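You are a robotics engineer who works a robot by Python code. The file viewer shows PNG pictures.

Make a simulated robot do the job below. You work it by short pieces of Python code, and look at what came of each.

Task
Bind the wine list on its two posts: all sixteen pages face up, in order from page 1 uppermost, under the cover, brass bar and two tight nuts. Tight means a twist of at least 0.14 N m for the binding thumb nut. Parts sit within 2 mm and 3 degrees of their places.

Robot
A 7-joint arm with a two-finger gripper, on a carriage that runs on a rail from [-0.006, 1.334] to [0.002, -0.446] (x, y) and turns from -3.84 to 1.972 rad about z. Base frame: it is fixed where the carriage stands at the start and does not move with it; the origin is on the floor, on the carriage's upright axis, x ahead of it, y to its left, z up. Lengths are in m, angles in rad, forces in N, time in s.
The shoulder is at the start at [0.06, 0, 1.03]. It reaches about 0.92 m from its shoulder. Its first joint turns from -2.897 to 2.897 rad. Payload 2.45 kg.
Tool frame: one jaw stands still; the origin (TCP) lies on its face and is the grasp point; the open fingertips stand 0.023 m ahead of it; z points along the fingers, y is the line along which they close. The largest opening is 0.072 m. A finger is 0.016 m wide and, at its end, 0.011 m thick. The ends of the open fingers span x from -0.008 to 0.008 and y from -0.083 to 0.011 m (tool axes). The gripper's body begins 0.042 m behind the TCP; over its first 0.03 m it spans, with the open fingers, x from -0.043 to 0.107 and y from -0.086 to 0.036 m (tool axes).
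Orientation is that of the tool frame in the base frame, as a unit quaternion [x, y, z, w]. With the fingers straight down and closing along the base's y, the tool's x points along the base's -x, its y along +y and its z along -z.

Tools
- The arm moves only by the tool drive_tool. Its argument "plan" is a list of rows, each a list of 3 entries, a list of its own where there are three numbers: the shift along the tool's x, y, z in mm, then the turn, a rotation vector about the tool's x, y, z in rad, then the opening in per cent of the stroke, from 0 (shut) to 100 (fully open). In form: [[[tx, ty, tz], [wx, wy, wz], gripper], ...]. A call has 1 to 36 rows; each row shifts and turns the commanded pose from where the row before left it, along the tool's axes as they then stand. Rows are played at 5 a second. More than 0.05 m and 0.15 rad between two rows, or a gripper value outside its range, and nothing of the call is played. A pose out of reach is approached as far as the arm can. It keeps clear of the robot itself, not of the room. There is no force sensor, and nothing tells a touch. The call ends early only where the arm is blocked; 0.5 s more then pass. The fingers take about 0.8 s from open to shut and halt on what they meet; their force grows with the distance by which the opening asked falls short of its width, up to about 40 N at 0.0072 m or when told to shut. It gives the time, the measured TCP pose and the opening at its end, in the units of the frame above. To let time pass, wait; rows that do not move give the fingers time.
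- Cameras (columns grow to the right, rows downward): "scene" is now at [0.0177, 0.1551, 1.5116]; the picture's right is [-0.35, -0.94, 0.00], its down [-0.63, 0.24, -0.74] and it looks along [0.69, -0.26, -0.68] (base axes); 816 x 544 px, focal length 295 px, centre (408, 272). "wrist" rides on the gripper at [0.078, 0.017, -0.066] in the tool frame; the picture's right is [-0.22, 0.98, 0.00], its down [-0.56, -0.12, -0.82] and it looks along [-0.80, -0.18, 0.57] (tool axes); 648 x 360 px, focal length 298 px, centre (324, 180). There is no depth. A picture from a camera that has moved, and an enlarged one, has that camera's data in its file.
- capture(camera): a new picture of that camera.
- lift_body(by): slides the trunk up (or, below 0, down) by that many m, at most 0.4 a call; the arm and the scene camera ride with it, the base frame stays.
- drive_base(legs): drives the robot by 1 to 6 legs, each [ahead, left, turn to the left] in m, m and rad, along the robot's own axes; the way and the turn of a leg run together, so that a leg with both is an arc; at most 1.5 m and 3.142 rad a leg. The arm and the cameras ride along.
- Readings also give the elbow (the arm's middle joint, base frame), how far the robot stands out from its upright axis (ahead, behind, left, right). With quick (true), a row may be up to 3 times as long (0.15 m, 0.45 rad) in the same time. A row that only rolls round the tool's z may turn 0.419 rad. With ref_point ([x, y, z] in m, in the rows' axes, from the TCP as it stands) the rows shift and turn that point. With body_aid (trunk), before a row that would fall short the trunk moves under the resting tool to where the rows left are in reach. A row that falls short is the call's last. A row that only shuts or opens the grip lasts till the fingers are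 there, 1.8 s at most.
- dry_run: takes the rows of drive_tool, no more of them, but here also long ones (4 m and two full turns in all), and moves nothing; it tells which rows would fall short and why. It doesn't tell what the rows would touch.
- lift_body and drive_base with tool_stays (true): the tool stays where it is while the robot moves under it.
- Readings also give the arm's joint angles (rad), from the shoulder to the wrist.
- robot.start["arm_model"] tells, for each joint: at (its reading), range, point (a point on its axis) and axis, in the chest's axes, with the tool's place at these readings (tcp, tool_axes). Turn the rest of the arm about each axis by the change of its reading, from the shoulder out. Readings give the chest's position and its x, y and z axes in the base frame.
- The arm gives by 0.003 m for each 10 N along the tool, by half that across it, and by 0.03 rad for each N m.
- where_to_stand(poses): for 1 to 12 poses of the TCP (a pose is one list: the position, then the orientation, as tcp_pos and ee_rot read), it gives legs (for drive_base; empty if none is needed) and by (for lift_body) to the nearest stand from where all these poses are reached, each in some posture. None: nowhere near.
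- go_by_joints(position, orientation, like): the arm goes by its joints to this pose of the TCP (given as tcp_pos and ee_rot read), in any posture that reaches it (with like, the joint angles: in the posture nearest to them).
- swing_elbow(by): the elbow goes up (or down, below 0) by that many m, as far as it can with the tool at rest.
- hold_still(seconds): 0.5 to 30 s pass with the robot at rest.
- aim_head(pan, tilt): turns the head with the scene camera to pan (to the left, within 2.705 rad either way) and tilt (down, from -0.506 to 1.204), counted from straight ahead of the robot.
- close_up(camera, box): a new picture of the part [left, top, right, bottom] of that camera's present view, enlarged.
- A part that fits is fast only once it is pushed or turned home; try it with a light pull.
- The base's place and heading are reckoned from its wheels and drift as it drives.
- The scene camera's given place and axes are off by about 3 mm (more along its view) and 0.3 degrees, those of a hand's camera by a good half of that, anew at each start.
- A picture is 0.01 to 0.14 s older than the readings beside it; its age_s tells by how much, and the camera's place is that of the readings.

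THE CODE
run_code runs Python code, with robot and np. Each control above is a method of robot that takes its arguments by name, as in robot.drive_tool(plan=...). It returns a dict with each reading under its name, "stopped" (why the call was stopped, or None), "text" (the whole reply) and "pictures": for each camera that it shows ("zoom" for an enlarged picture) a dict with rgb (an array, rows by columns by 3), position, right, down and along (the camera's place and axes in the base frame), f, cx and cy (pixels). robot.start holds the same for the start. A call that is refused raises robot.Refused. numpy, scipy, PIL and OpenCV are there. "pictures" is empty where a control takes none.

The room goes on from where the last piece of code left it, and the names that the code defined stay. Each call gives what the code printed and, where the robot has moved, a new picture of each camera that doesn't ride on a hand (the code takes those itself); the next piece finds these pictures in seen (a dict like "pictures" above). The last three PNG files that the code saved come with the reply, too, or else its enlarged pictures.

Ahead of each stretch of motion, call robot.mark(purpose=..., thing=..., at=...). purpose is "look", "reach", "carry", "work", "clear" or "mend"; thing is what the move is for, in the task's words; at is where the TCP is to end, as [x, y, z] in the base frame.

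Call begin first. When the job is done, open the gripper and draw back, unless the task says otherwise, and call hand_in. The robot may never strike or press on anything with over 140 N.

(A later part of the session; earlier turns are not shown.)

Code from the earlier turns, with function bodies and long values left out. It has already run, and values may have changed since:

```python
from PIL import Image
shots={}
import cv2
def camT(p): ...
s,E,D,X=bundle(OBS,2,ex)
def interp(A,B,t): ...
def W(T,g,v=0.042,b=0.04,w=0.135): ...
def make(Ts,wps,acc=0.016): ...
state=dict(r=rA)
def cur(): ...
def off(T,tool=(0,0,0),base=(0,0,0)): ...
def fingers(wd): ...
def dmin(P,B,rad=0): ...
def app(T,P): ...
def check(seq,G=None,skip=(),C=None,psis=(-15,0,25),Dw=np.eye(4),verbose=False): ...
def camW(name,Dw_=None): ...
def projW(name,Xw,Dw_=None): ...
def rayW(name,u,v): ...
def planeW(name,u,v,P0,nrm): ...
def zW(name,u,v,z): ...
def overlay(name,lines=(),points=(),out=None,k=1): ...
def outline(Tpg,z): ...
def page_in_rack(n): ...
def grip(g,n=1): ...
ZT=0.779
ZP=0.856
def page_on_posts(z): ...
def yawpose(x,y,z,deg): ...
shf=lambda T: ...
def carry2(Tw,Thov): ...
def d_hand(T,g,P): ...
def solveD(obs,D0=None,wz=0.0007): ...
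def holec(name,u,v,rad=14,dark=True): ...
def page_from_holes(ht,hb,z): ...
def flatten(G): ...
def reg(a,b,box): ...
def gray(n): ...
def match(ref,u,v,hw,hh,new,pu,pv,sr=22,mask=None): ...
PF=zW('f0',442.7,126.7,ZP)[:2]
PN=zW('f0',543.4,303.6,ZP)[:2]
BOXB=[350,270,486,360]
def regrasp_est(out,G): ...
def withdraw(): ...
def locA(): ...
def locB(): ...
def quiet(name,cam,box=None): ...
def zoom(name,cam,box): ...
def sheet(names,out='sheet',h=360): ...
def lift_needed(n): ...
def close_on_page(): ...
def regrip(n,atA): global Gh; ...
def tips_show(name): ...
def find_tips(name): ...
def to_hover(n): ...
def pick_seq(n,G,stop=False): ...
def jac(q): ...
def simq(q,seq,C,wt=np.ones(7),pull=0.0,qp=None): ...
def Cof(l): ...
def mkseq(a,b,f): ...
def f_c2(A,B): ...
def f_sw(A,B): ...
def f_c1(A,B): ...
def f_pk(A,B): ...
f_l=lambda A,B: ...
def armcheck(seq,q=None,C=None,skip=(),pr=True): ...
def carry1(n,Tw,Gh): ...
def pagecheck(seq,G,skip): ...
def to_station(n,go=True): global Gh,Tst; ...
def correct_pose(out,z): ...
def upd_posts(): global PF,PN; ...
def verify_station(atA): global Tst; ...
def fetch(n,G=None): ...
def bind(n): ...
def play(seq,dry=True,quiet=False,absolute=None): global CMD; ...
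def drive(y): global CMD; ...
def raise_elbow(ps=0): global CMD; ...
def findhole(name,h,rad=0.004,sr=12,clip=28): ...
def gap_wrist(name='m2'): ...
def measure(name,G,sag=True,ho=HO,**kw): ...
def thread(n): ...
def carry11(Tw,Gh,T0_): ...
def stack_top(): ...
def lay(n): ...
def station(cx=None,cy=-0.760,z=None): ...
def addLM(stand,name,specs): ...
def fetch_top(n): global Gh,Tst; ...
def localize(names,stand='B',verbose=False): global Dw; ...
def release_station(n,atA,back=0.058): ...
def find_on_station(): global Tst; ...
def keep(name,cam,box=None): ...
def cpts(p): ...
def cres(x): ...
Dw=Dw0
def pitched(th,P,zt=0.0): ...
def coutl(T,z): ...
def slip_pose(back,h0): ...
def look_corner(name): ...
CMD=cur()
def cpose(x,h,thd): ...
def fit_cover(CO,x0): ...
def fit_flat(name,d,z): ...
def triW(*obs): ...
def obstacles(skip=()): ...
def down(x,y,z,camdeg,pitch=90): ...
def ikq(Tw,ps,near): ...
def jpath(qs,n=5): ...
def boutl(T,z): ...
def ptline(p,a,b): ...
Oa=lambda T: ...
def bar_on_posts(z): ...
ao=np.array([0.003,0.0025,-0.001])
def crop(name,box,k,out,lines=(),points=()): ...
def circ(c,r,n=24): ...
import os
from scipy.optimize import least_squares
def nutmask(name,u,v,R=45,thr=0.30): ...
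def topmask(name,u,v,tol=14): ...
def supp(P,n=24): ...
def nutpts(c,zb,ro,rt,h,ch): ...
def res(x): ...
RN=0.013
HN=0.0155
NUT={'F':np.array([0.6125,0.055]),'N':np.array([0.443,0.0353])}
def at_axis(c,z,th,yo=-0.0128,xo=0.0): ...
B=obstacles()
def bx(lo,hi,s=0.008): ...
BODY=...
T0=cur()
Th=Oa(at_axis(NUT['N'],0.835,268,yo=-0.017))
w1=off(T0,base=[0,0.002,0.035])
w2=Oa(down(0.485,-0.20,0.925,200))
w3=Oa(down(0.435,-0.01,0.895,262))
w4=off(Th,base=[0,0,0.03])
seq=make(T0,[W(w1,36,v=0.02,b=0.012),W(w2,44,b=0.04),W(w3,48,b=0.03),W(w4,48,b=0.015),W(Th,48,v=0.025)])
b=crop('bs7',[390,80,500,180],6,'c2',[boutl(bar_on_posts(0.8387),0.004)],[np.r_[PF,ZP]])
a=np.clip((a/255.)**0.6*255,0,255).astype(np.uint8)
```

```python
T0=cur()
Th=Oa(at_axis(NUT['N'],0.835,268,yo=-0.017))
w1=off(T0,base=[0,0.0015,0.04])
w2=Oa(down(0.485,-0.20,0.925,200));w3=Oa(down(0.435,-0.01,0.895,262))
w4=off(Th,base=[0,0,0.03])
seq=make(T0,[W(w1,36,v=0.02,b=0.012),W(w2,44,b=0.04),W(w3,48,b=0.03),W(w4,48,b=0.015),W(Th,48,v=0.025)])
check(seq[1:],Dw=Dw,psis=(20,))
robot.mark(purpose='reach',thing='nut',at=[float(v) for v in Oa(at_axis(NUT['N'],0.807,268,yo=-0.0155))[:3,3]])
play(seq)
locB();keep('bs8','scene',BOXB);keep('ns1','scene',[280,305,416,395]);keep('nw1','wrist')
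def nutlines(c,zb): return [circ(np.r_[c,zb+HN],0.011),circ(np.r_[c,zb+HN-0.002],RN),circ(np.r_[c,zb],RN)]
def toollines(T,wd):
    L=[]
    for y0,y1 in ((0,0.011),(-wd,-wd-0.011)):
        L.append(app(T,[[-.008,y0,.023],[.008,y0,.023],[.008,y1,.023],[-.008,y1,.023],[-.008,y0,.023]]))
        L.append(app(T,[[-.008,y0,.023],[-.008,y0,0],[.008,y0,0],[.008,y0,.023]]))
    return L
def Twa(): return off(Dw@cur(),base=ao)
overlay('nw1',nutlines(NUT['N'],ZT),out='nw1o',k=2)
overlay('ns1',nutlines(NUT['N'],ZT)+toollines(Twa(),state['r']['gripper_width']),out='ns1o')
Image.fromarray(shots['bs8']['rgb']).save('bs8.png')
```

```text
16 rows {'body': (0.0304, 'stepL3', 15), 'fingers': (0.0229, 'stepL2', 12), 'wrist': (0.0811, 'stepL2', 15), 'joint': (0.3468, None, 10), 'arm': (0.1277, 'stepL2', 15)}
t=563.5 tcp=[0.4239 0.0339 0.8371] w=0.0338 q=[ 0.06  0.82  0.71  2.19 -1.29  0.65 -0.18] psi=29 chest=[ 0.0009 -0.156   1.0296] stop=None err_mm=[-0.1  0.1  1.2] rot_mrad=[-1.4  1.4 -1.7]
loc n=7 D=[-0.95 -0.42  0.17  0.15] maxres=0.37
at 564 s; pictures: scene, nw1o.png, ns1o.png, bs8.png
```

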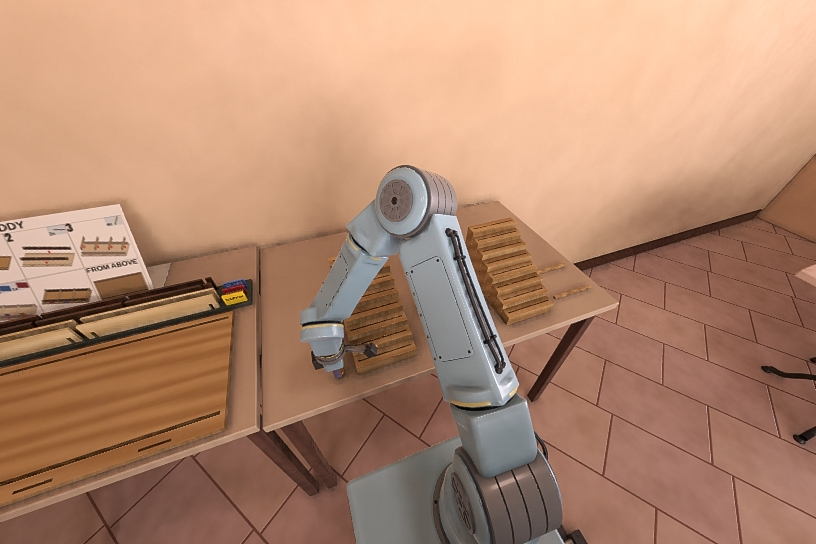

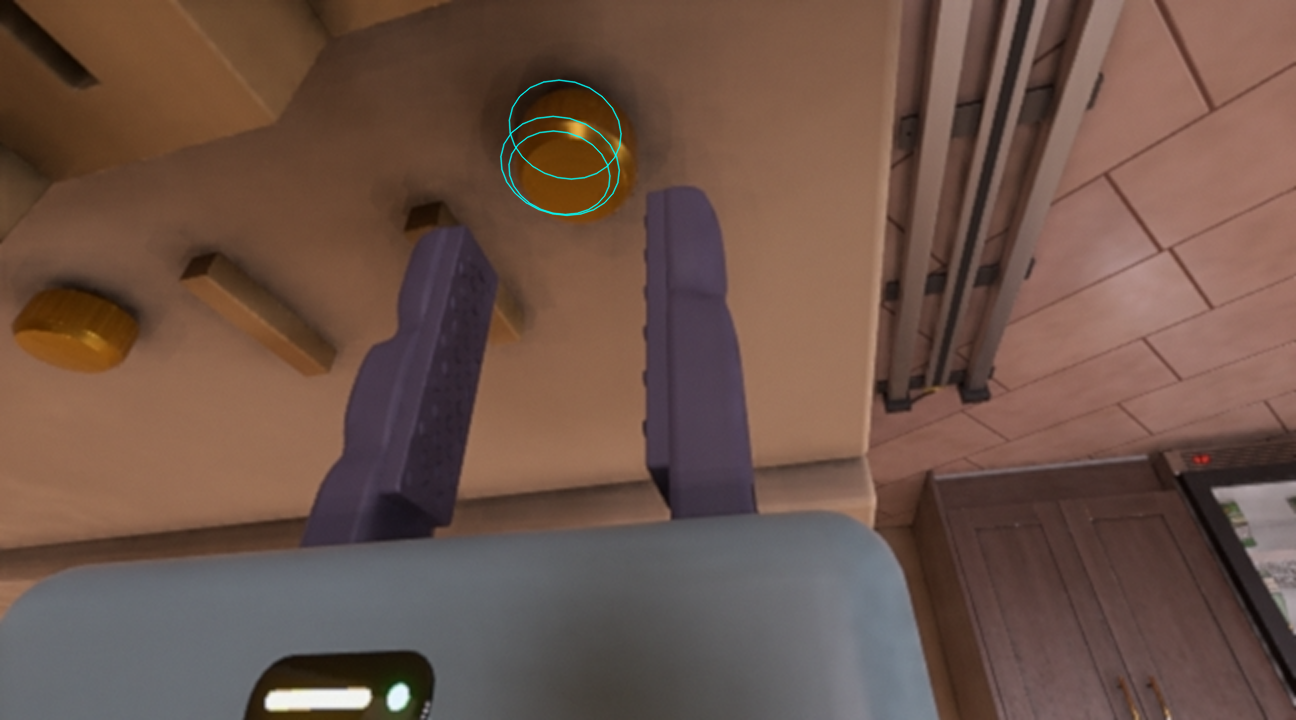

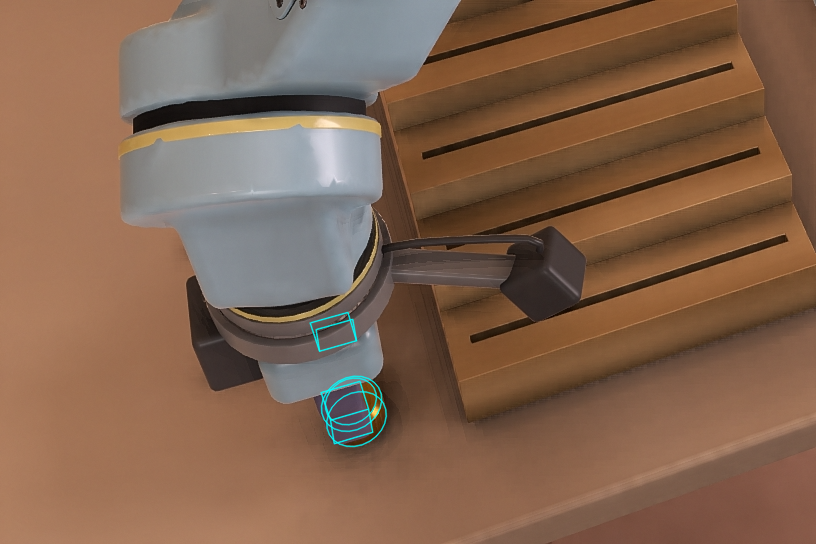

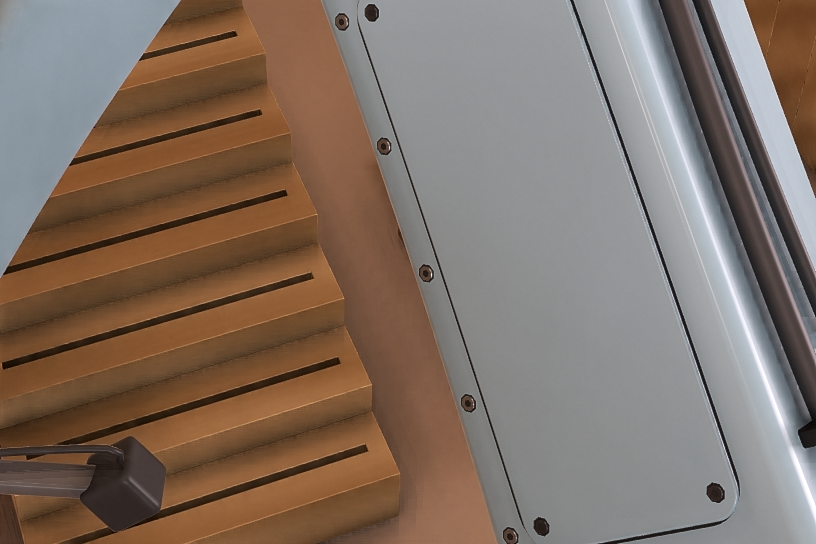

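```python
print(E['w'])
keep('nw2','wrist',[216,30,432,150])
def camTool(name):  # nominal camera in the tool frame
    return np.linalg.inv(cur())@camT(shots[name])
CT=camTool('nw2');print(CT)
def projT(name,X,C=None):
    p=shots[name];c=app(np.linalg.inv(CT if C is None else C),np.asarray(X,float));return np.stack([p['cx']+p['f']*c[...,0]/c[...,2],p['cy']+p['f']*c[...,1]/c[...,2]],-1)
def overT(name,lines,out,k=2,C=None,pts=()):
    im=cv2.resize(shots[name]['rgb'],None,fx=k,fy=k,interpolation=cv2.INTER_CUBIC)
    for L in lines:
        cv2.polylines(im,[np.round((projT(name,L,C)*k+(k-1)/2)*16).astype(np.int32)],False,(0,255,255),1,cv2.LINE_AA,4)
    for P in pts:
        u=projT(name,P,C)*k+(k-1)/2;cv2.drawMarker(im,(int(round(u[0])),int(round(u[1]))),(0,255,0),cv2.MARKER_CROSS,9,1)
    Image.fromarray(im).save(out+'.png')
Ti=np.linalg.inv(Twa())
overT('nw2',toollines(np.eye(4),state['r']['gripper_width'])+[app(Ti,L) for L in nutlines(NUT['N'],ZT)],'nw2o')
overT('nw2',toollines(np.eye(4),state['r']['gripper_width'])+[app(Ti,L) for L in nutlines(NUT['N'],ZT)],'nw2e',C=CT@E['w'])
a=crop('ns1',[290,370,410,470],6,'c1');b=crop('ns1',[290,370,410,470],6,'c1',toollines(Twa(),state['r']['gripper_width'])[:2])
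Image.fromarray(np.hstack([a,b])).save('c12b.png')
for f in ('_t.png','c1.png'): os.remove(f)
```

```text
[[ 1.      0.0007 -0.0021 -0.0001]
 [-0.0007  1.      0.0011  0.0004]
 [ 0.0021 -0.0011  1.      0.0005]
 [ 0.      0.      0.      1.    ]]
[[-0.218  -0.5608 -0.7987  0.0755]
 [ 0.976  -0.1245 -0.179   0.0179]
 [ 0.0009 -0.8185  0.5745 -0.0656]
 [ 0.      0.      0.      1.    ]]
at 564 s; pictures: nw2o.png, nw2e.png, c12b.png
```

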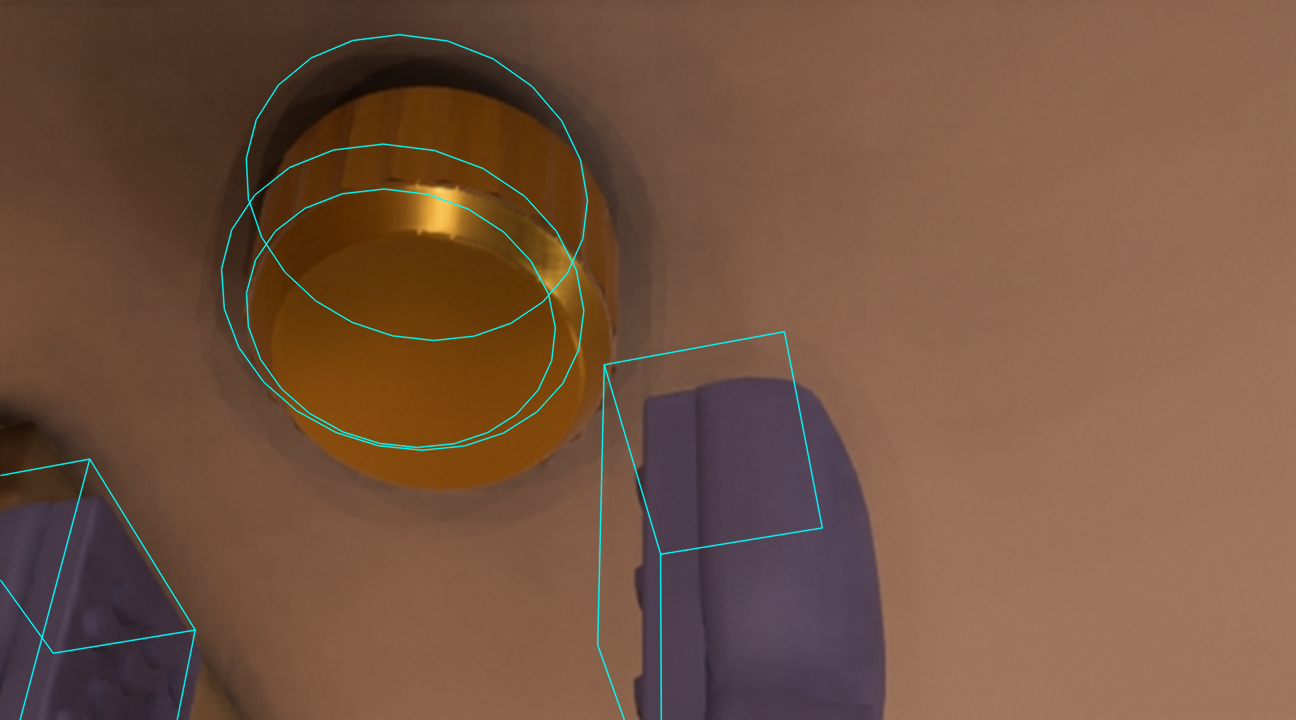

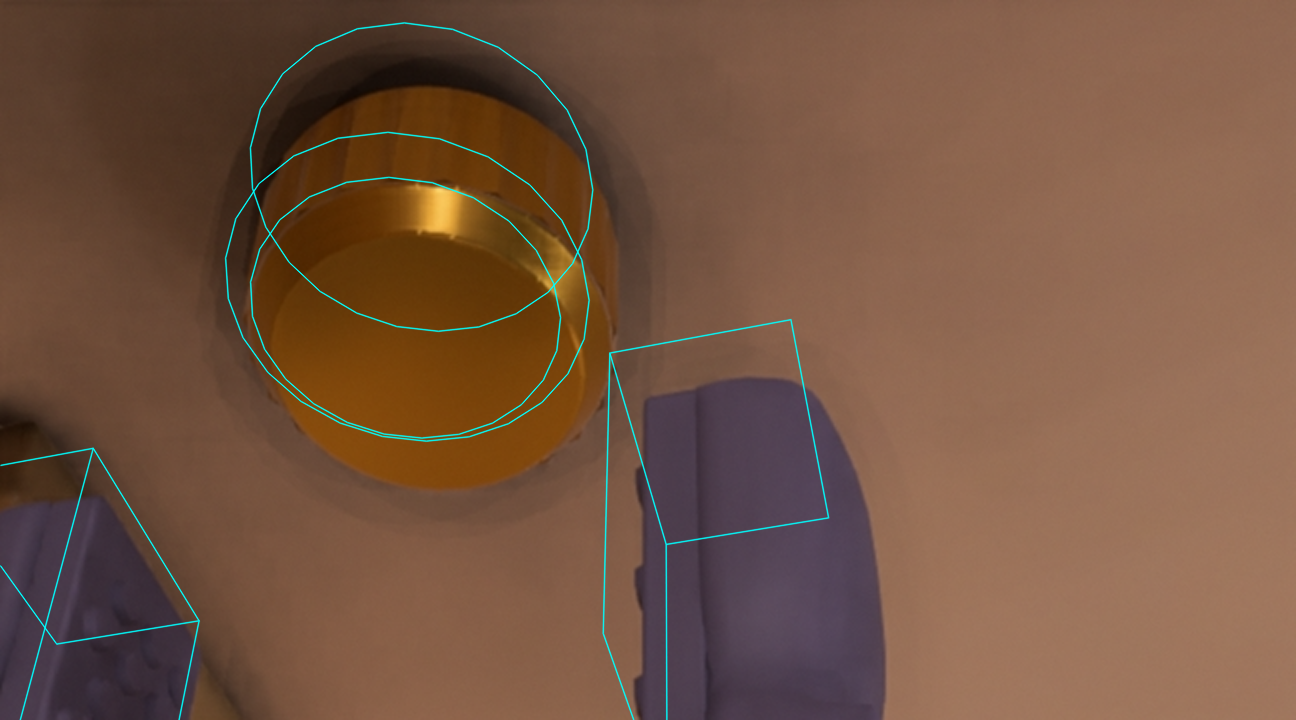

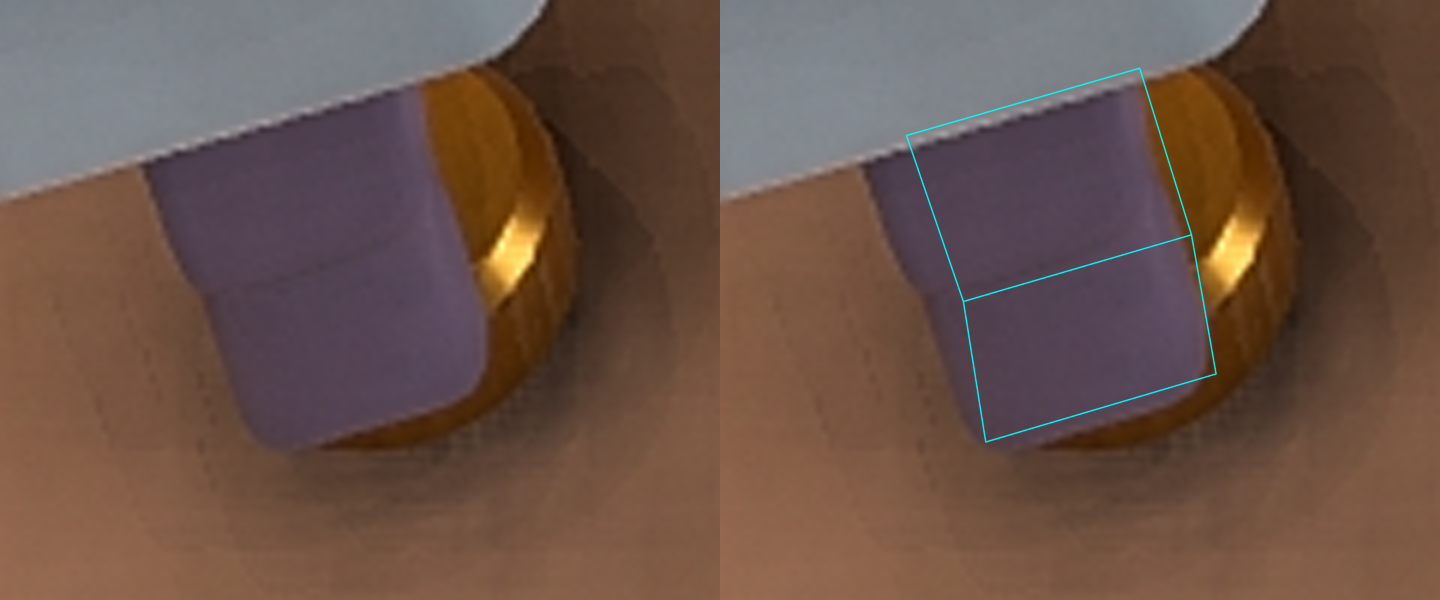

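```python
T0=cur()
T1=off(T0,tool=[0.0012,-0.0012,0],base=[0,0,-0.0265])
seq=make(T0,[W(T1,48,v=0.012)]);print(len(seq));play(seq)
keep('ns2','scene',[280,305,416,395]);keep('nw3','wrist',[216,50,432,170])
CN=CT.copy();CN[:3,3]=[0.078,0.017,-0.066]
def nutT(x,y,ztop): return [circ([x,y,ztop],0.011),circ([x,y,ztop+0.002],RN),circ([x,y,ztop+HN],RN)]
overT('nw3',toollines(np.eye(4),state['r']['gripper_width'])+nutT(0,-0.015,0.012),'nw3o',C=CN)
a=crop('ns2',[290,380,410,480],6,'c1');b=crop('ns2',[290,380,410,480],6,'c1',toollines(Twa(),state['r']['gripper_width'])[:2])
Image.fromarray(np.hstack([a,b])).save('c12b.png')
for f in ('_t.png','c1.png'): os.remove(f)
```

```text
3
t=564.6 tcp=[0.4242 0.0338 0.811 ] w=0.0338 q=[ 0.02  0.87  0.65  2.18 -1.36  0.6  -0.1 ] psi=28 chest=[ 0.0008 -0.156   1.0296] stop=None err_mm=[-0.9  1.1  0.4] rot_mrad=[0. 0. 0.]
at 565 s; pictures: scene, nw3o.png, c12b.png
```

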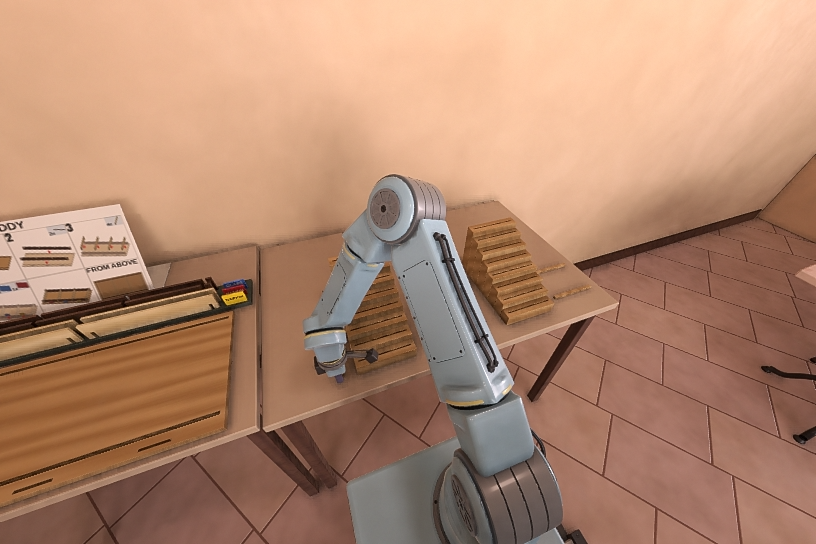

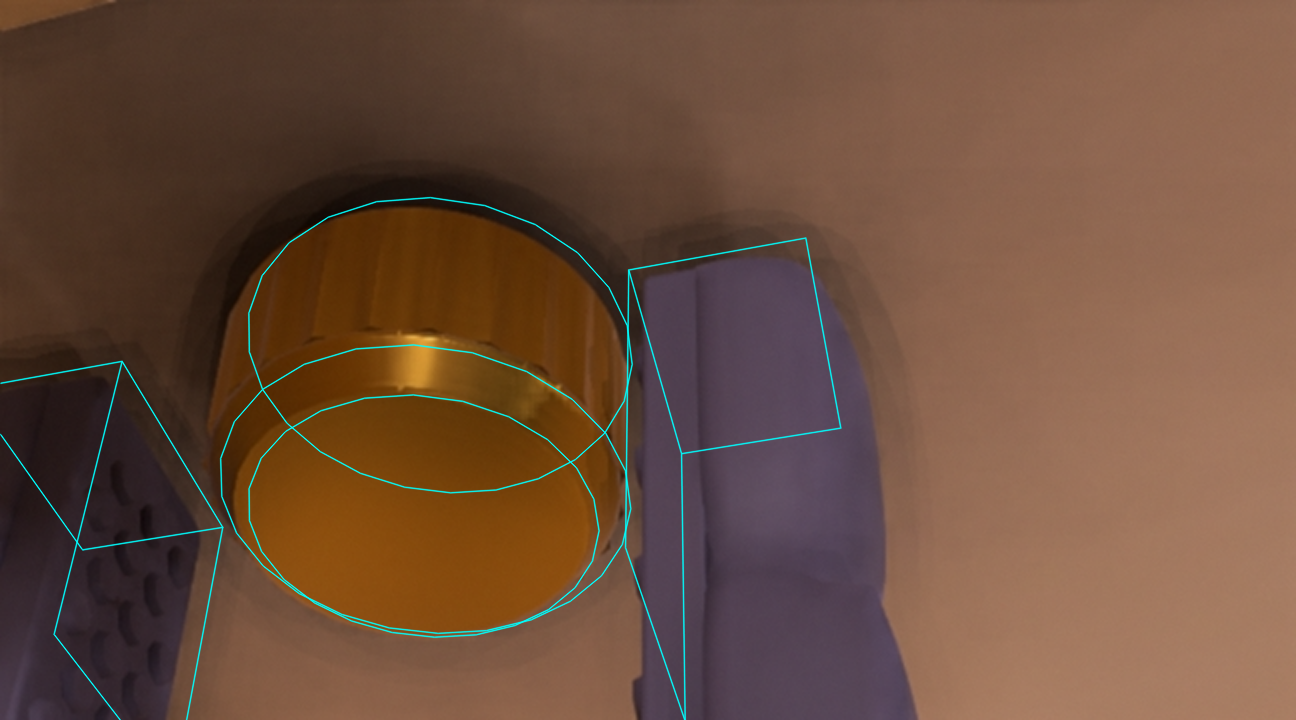

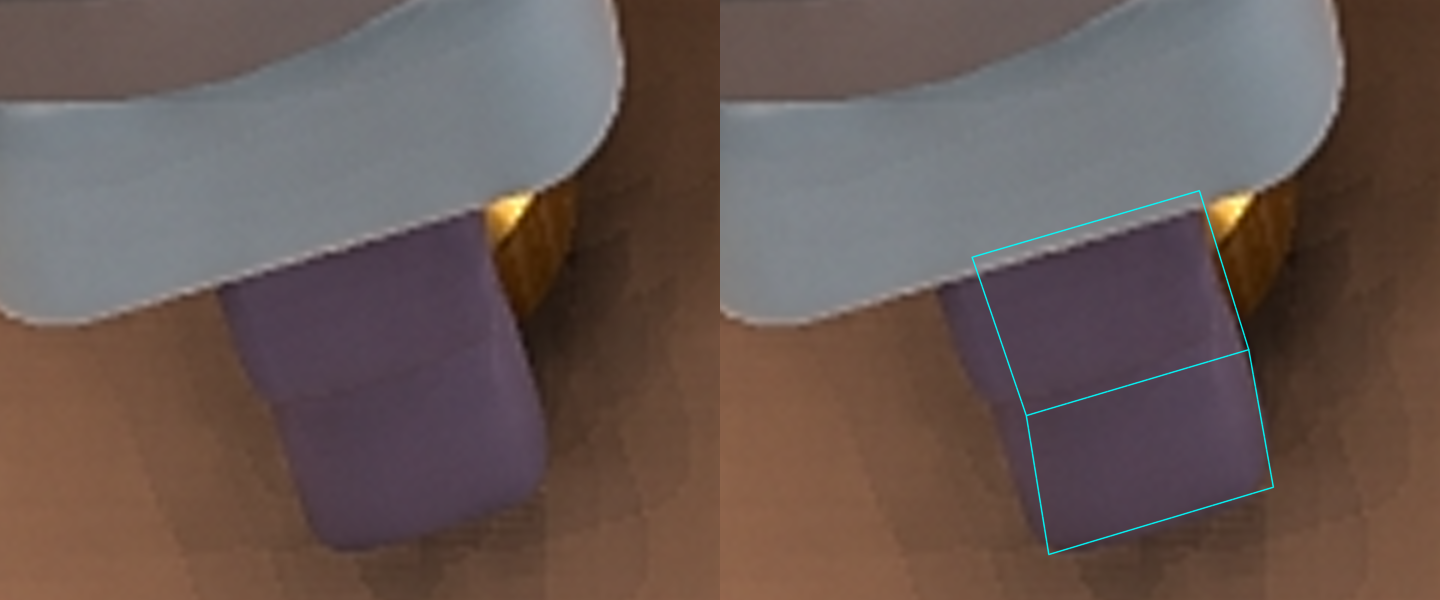

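```python
grip(30);CMD=interp(CMD,cur(),0.25)
keep('nw4','wrist',[216,50,432,170])
overT('nw4',nutT(0,-0.0125,0.012),'nw4o',C=CN)
# plan the carry without moving
ZB=0.8455
T0=cur()
TH0=345
Tp=Oa(at_axis(PN,ZP+0.012+0.0275,TH0))
w1=off(T0,base=[-0.003,0,0.06]);w2=Oa(at_axis([0.43,-0.02],0.905,280));w3=Oa(at_axis([0.455,-0.22],0.915,335));w4=off(Tp,base=[0,0,0.015])
seq=make(T0,[W(w1,30,v=0.025,b=0.025),W(w2,30,b=0.04),W(w3,30,b=0.03),W(w4,30,v=0.025,b=0.01),W(Tp,30,v=0.012)])
check(seq[1:],Dw=Dw,psis=(20,));d,Q=armcheck(seq);print(Q[-1])
def turnseq(c,z,th0,th1,n,g,dz=0,yo=-0.0128,xo=0): return [(Oa(at_axis(c,z+dz*k/n,th0+(th1-th0)*k/n,yo,xo)),g) for k in range(1,n+1)]
sq=turnseq(PN,ZB+0.0275,TH0,45,20,30)
check(sq,Dw=Dw,psis=(20,));d,Q2=armcheck(sq,q=Q[-1]);print(Q2[::4])
```

```text
t=565.3 tcp=[0.4246 0.0336 0.8111] w=0.0248 q=[ 0.02  0.87  0.65  2.18 -1.36  0.6  -0.1 ] psi=28 chest=[ 0.0009 -0.156   1.0296] stop=None
15 rows {'body': (0.0357, 'stepL3', 0), 'fingers': (0.0177, 'post1', 14), 'wrist': (0.0908, 'stepL2', 0), 'joint': (0.2659, None, 5), 'arm': (0.1385, 'stepL2', 0)}
arm {'upper': (0.332, 'stack', 0), 'elbow': (0.347, 'stepL5', 0), 'fore': (0.125, 'stepL2', 0), 'wrist': (0.068, 'stepL1', 0)} joint margin 0.27 psi 28 -> 38
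[ 1.039   0.8098  0.9966  2.1596 -1.2822  0.9103 -2.4559]
20 rows {'body': (0.0352, 'stepL4', 18), 'fingers': (0.0015, 'post1', 2), 'wrist': (0.0831, 'post1', 13), 'joint': (0.3556, None, 5), 'arm': (0.1397, 'post1', 15)}
arm {'upper': (0.357, 'stack', 0), 'elbow': (0.398, 'stack', 0), 'fore': (0.148, 'post1', 19), 'wrist': (0.078, 'post1', 19)} joint margin 0.36 psi 36 -> 0
[[ 0.994   0.8277  0.9228  2.1775 -1.3147  0.8394 -2.1297]
 [ 0.9028  0.7523  0.8061  2.2087 -1.2026  0.7181 -1.0839]
 [ 0.7529  0.688   0.6389  2.1979 -1.0147  0.6068 -0.1201]
 [ 0.5849  0.6469  0.4297  2.1564 -0.7406  0.5286  0.7144]
 [ 0.424   0.6239  0.1953  2.1258 -0.4064  0.4814  1.448 ]]
at 565 s; pictures: scene, nw4o.png
```

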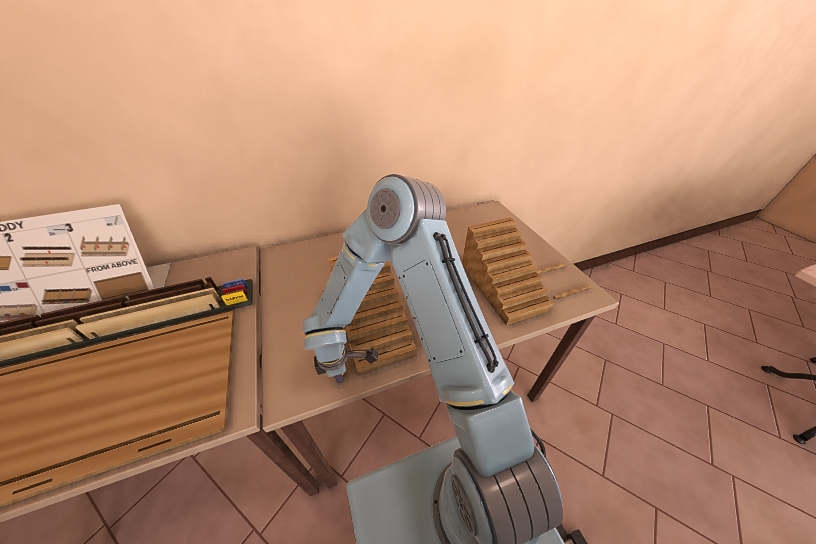

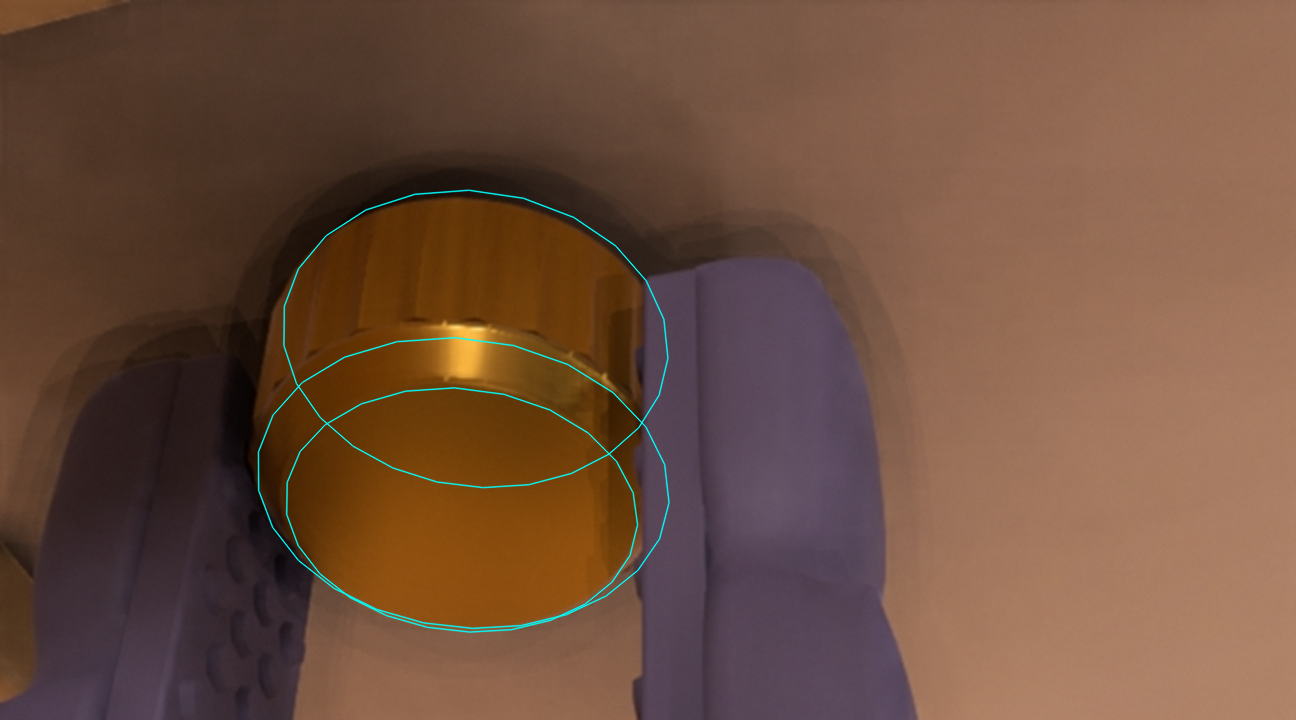

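```python
T0=cur()
Tp=Oa(at_axis(PN,ZP+0.020+0.0275,TH0,xo=0.0005))
w1=off(T0,base=[-0.002,0,0.06]);w2=Oa(at_axis([0.43,-0.02],0.905,280));w3=Oa(at_axis([0.455,-0.22],0.92,335));w4=off(Tp,base=[0,0,0.012])
seq=make(T0,[W(w1,30,v=0.025,b=0.025),W(w2,30,b=0.04),W(w3,30,b=0.03),W(w4,30,v=0.025,b=0.008),W(Tp,30,v=0.012)])
check(seq[1:],Dw=Dw,psis=(20,))
robot.mark(purpose='carry',thing='nut',at=[float(v) for v in Oa(at_axis(PN,ZB+0.031,TH0))[:3,3]])
play(seq)
locB();keep('ns3','scene',BOXB);keep('nw5','wrist');keep('nw6','wrist',[216,20,432,140])
Ti=np.linalg.inv(Twa())
overT('nw6',nutT(0.0005,-0.0125,0.012)+[app(Ti,circ(np.r_[PN,ZP],0.0019)),app(Ti,circ(np.r_[PN,ZB],0.004))],'nw6o',C=CN)
Image.fromarray(cv2.resize(shots['nw5']['rgb'],None,fx=2,fy=2,interpolation=cv2.INTER_CUBIC)).save('nw5.png')
overlay('ns3',[app(Twa(),L) for L in nutT(0.0005,-0.0125,0.012)],[np.r_[PN,ZP],np.r_[PF,ZP]],out='ns3o')
```

```text
14 rows {'body': (0.0366, 'stepL3', 0), 'fingers': (0.0257, 'post1', 13), 'wrist': (0.0924, 'stepL2', 0), 'joint': (0.266, None, 12), 'arm': (0.1402, 'stepL3', 0)}
t=568.9 tcp=[ 0.4569 -0.2824  0.9027] w=0.0248 q=[ 1.06  0.8   1.02  2.15 -1.26  0.93 -2.49] psi=38 chest=[ 0.0018 -0.1548  1.0306] stop=None err_mm=[ 0.8 -0.9 -1.7] rot_mrad=[4.2 1.5 5.3]
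loc n=11 D=[-1.04 -0.48  0.14  0.08] maxres=0.44
at 569 s; pictures: scene, nw6o.png, nw5.png, ns3o.png
```

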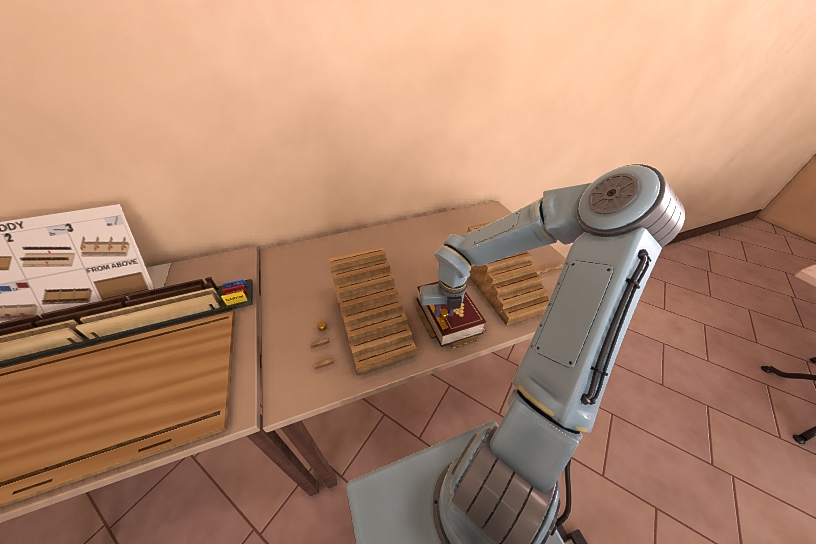

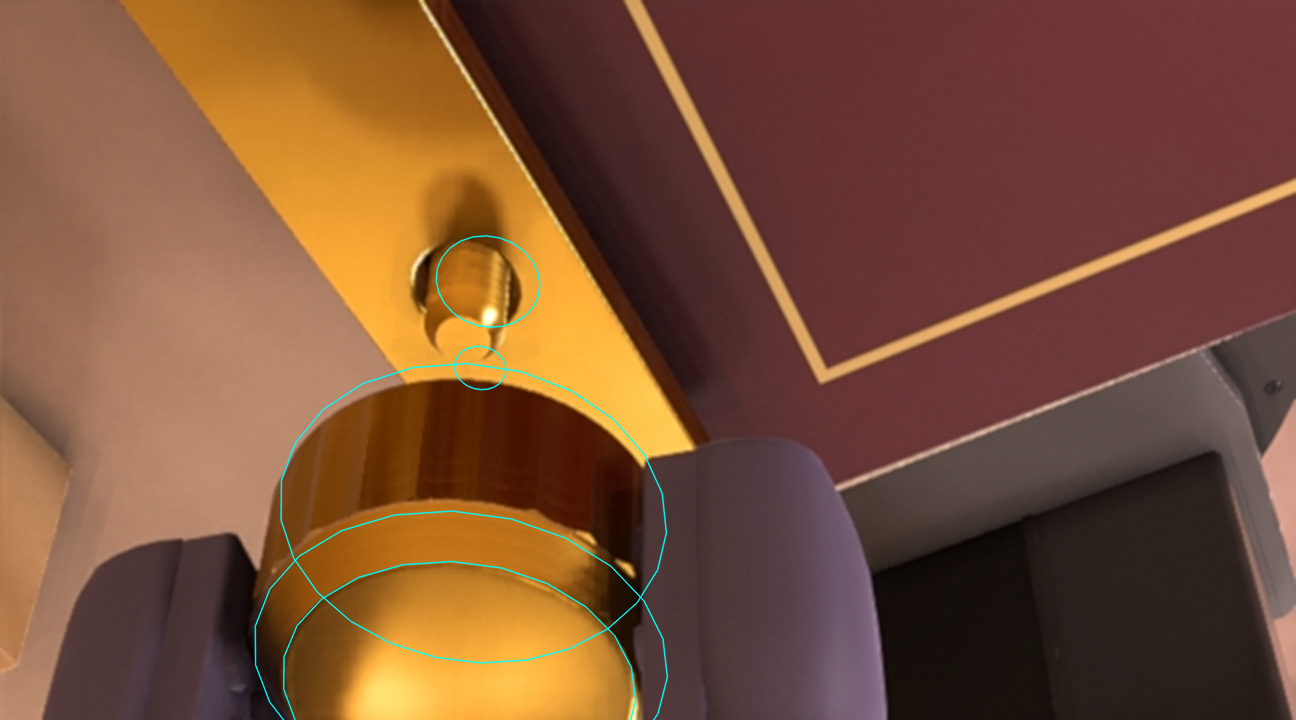

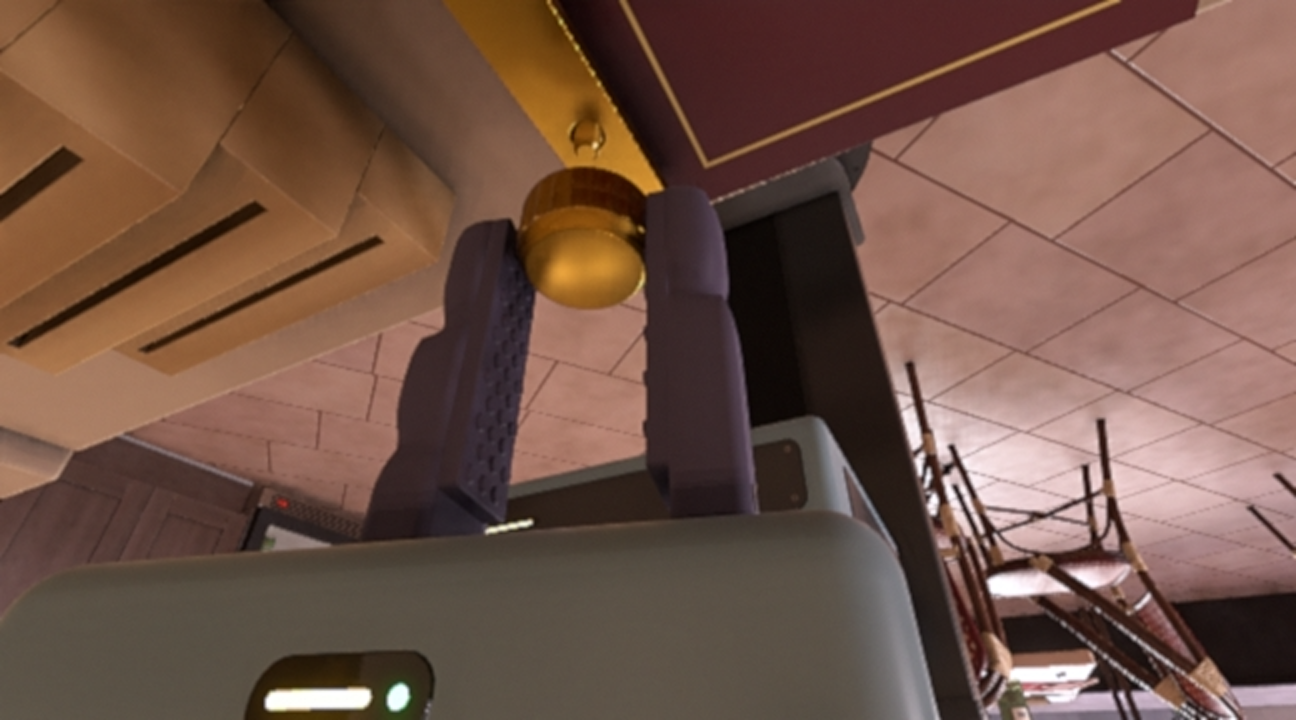

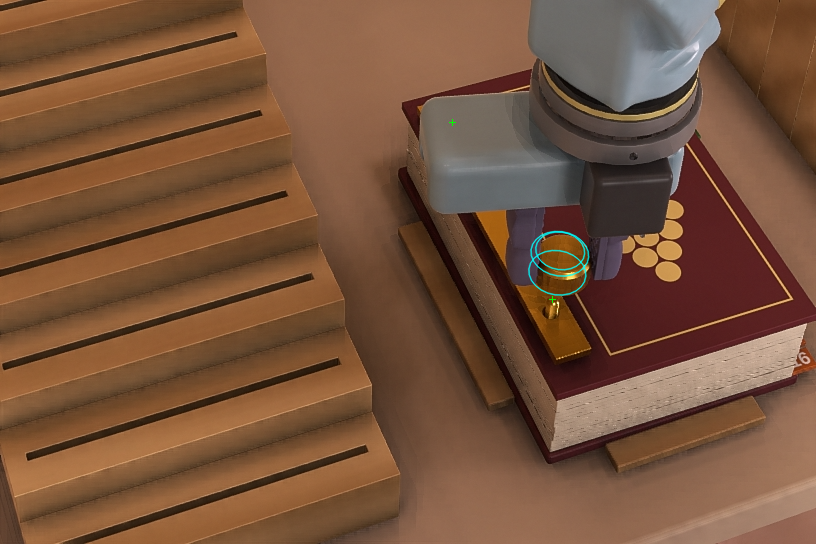

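```python
def nutT(x,y,ztop): return [circ([x,y,ztop],0.0108,48),circ([x,y,ztop+0.0028],0.0128,48),circ([x,y,ztop+0.014],0.013,48)]
a=crop('ns3',[505,220,615,340],6,'c1');b=crop('ns3',[505,220,615,340],6,'c1',[app(Twa(),L) for L in nutT(0.0003,-0.0128,0.012)]+[circ(np.r_[PN,ZP],0.0019)])
Image.fromarray(np.hstack([a,b])).save('c12b.png')
for f in ('_t.png','c1.png'): os.remove(f)
keep('nw7','wrist',[225,55,405,155])
overT('nw7',nutT(0.0003,-0.0128,0.012),'nw7o',C=CN)
Image.fromarray(cv2.resize(shots['nw7']['rgb'],None,fx=2,fy=2,interpolation=cv2.INTER_CUBIC)).save('nw7.png')
```

```text
at 569 s; pictures: c12b.png, nw7o.png, nw7.png
```

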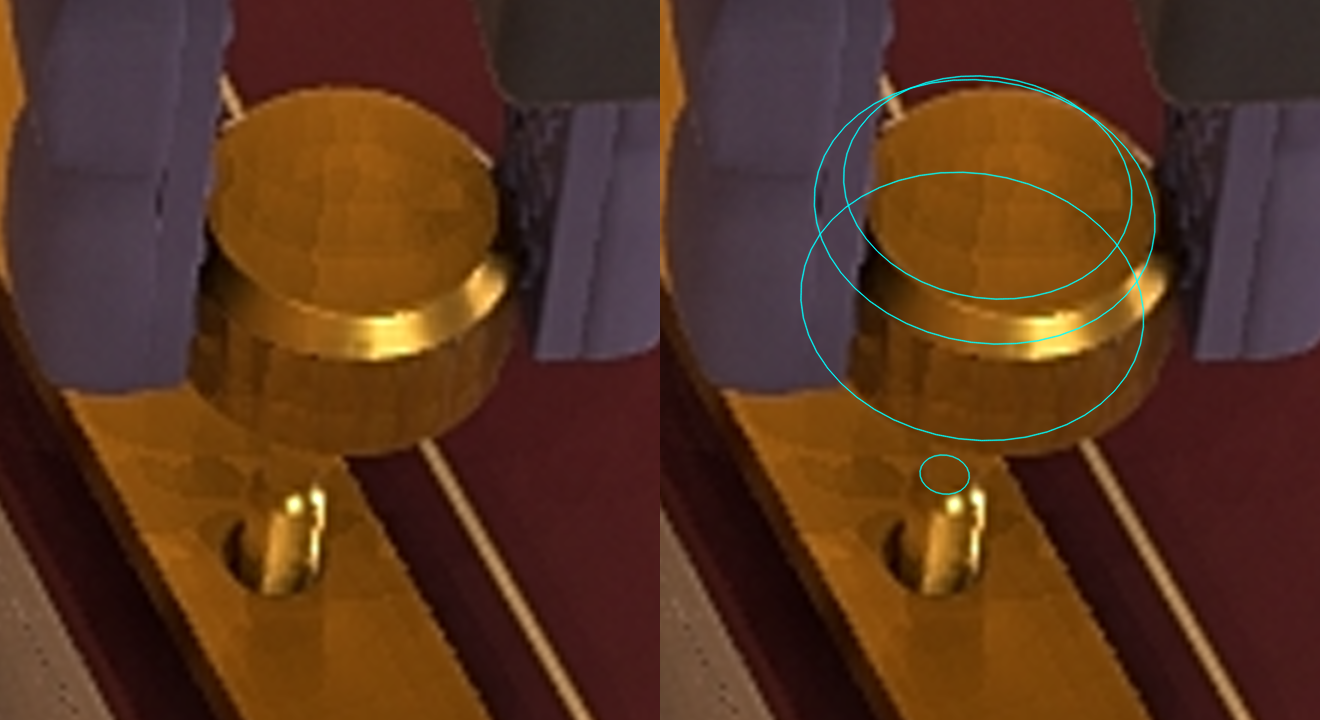

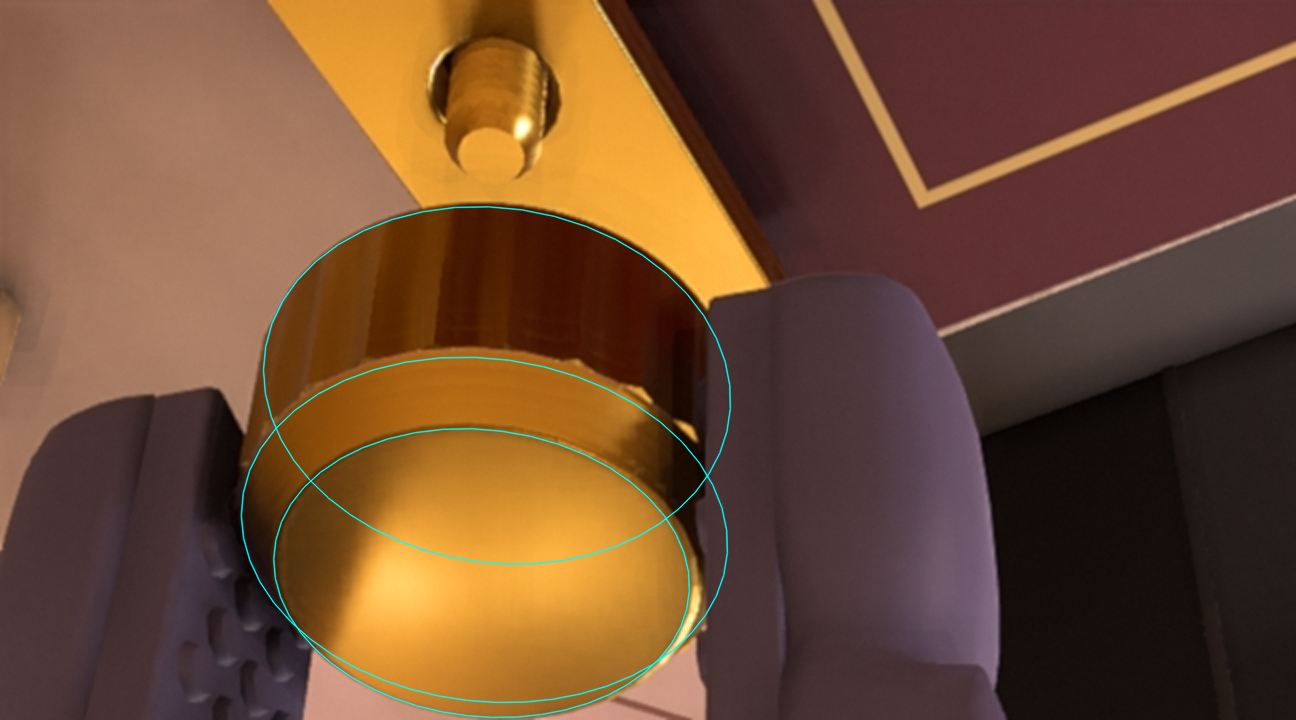

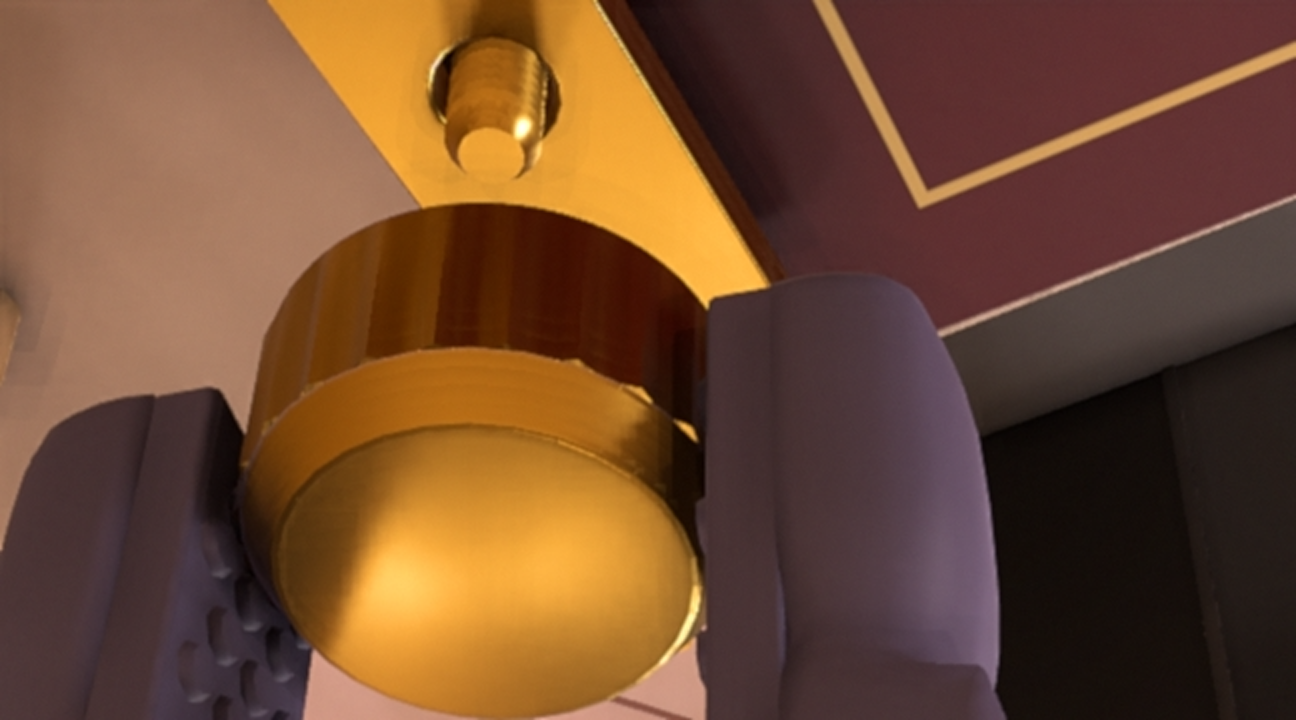

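```python
def relsolve(sname,nut_s,tip_s,wname,nut_t,tip_w):
    T=Twa();Pn=app(T,np.array(nut_t));Pn=zW(sname,*nut_s,Pn[2])
    def f(d):
        a=(projW(sname,Pn+d)-np.array(tip_s))/2.1           # about mm
        b=(projT(wname,np.array(nut_t)+T[:3,:3].T@d,CN)-np.array(tip_w))/(shots[wname]['f']/135)*1.5
        return np.r_[a,b]
    s=least_squares(f,[0,0,-0.035],x_scale=0.001);print('tip - nut top (mm)',(s.x*1000).round(2),'res',s.fun.round(2),'nut top',Pn,'tip',Pn+s.x);return s.x
cp=lambda u,v,b,k=6:(b[0]+(u+0.5)/k-0.5,b[1]+(v+0.5)/k-0.5)
d=relsolve('ns3',cp(352.5,200,(505,220)),cp(287,474,(505,220)),'nw7',[0.0007,-0.0127,0.012],cp(491,155,(0,0),2))
print(cur())
```

```text
tip - nut top (mm) [  1.54   1.26 -34.45] res [ 0.41  0.08 -0.28 -0.01] nut top [ 0.4605 -0.2692  0.8898] tip [ 0.462  -0.2679  0.8554]
[[ 0.9672 -0.2538 -0.0015  0.4569]
 [-0.2538 -0.9672  0.0042 -0.2824]
 [-0.0025 -0.0037 -1.      0.9027]
 [ 0.      0.      0.      1.    ]]
at 569 s; pictures: none, as the robot has not moved
```

```python
NT=np.array([0.0007,-0.0127,0.012])
T=Twa();Rw=T[:3,:3]
def rayT(name,u,v):
    p=shots[name];dd=CN[:3,:3]@np.array([(u-p['cx'])/p['f'],(v-p['cy'])/p['f'],1]);return CN[:3,3],dd
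# gold corner relative to the post tip
c,dd=rayT('nw7',*cp(922,207,(0,0),2));cw=Rw@(c-NT)-d;dw=Rw@dd;GC=cw+dw*((0.8395-ZP)-cw[2])/dw[2];print('corner rel tip',GC)
TIPW=zW('ns3',*cp(287,474,(505,220)),0.8554)
T0=cur()
T1=off(T0,base=[d[0],d[1],-0.0165]);T1[:3,:3]=down(0,0,0,np.degrees(np.arctan2(T0[1,0],T0[0,0])))[:3,:3]
T1[:3,3]+=T0[:3,:3]@NT-T1[:3,:3]@NT
seq=make(T0,[W(T1,30,v=0.006)]);print(len(seq));play(seq)
locB();keep('ns4','scene',BOXB);keep('nw8','wrist',[225,55,405,155])
a=crop('ns4',[505,230,615,350],6,'c1');b=crop('ns4',[505,230,615,350],6,'c1',[app(Twa(),L) for L in nutT(*NT)]+[circ(TIPW,0.0019)])
Image.fromarray(np.hstack([a,b])).save('c12b.png')
for f in ('_t.png','c1.png'): os.remove(f)
overT('nw8',nutT(*NT),'nw7o',C=CN)
```

```text
corner rel tip [-0.0276 -0.018  -0.0165]
3
t=570.0 tcp=[ 0.4573 -0.2809  0.8863] w=0.0248 q=[ 1.02  0.83  0.98  2.16 -1.31  0.89 -2.42] psi=38 chest=[ 0.0016 -0.1548  1.0306] stop=None err_mm=[-1.1  0.2  0.1] rot_mrad=[-0.5 -4.  -2. ]
loc n=10 D=[-0.92 -0.82  0.82  0.23] maxres=0.87
at 570 s; pictures: scene, c12b.png, nw7o.png
```

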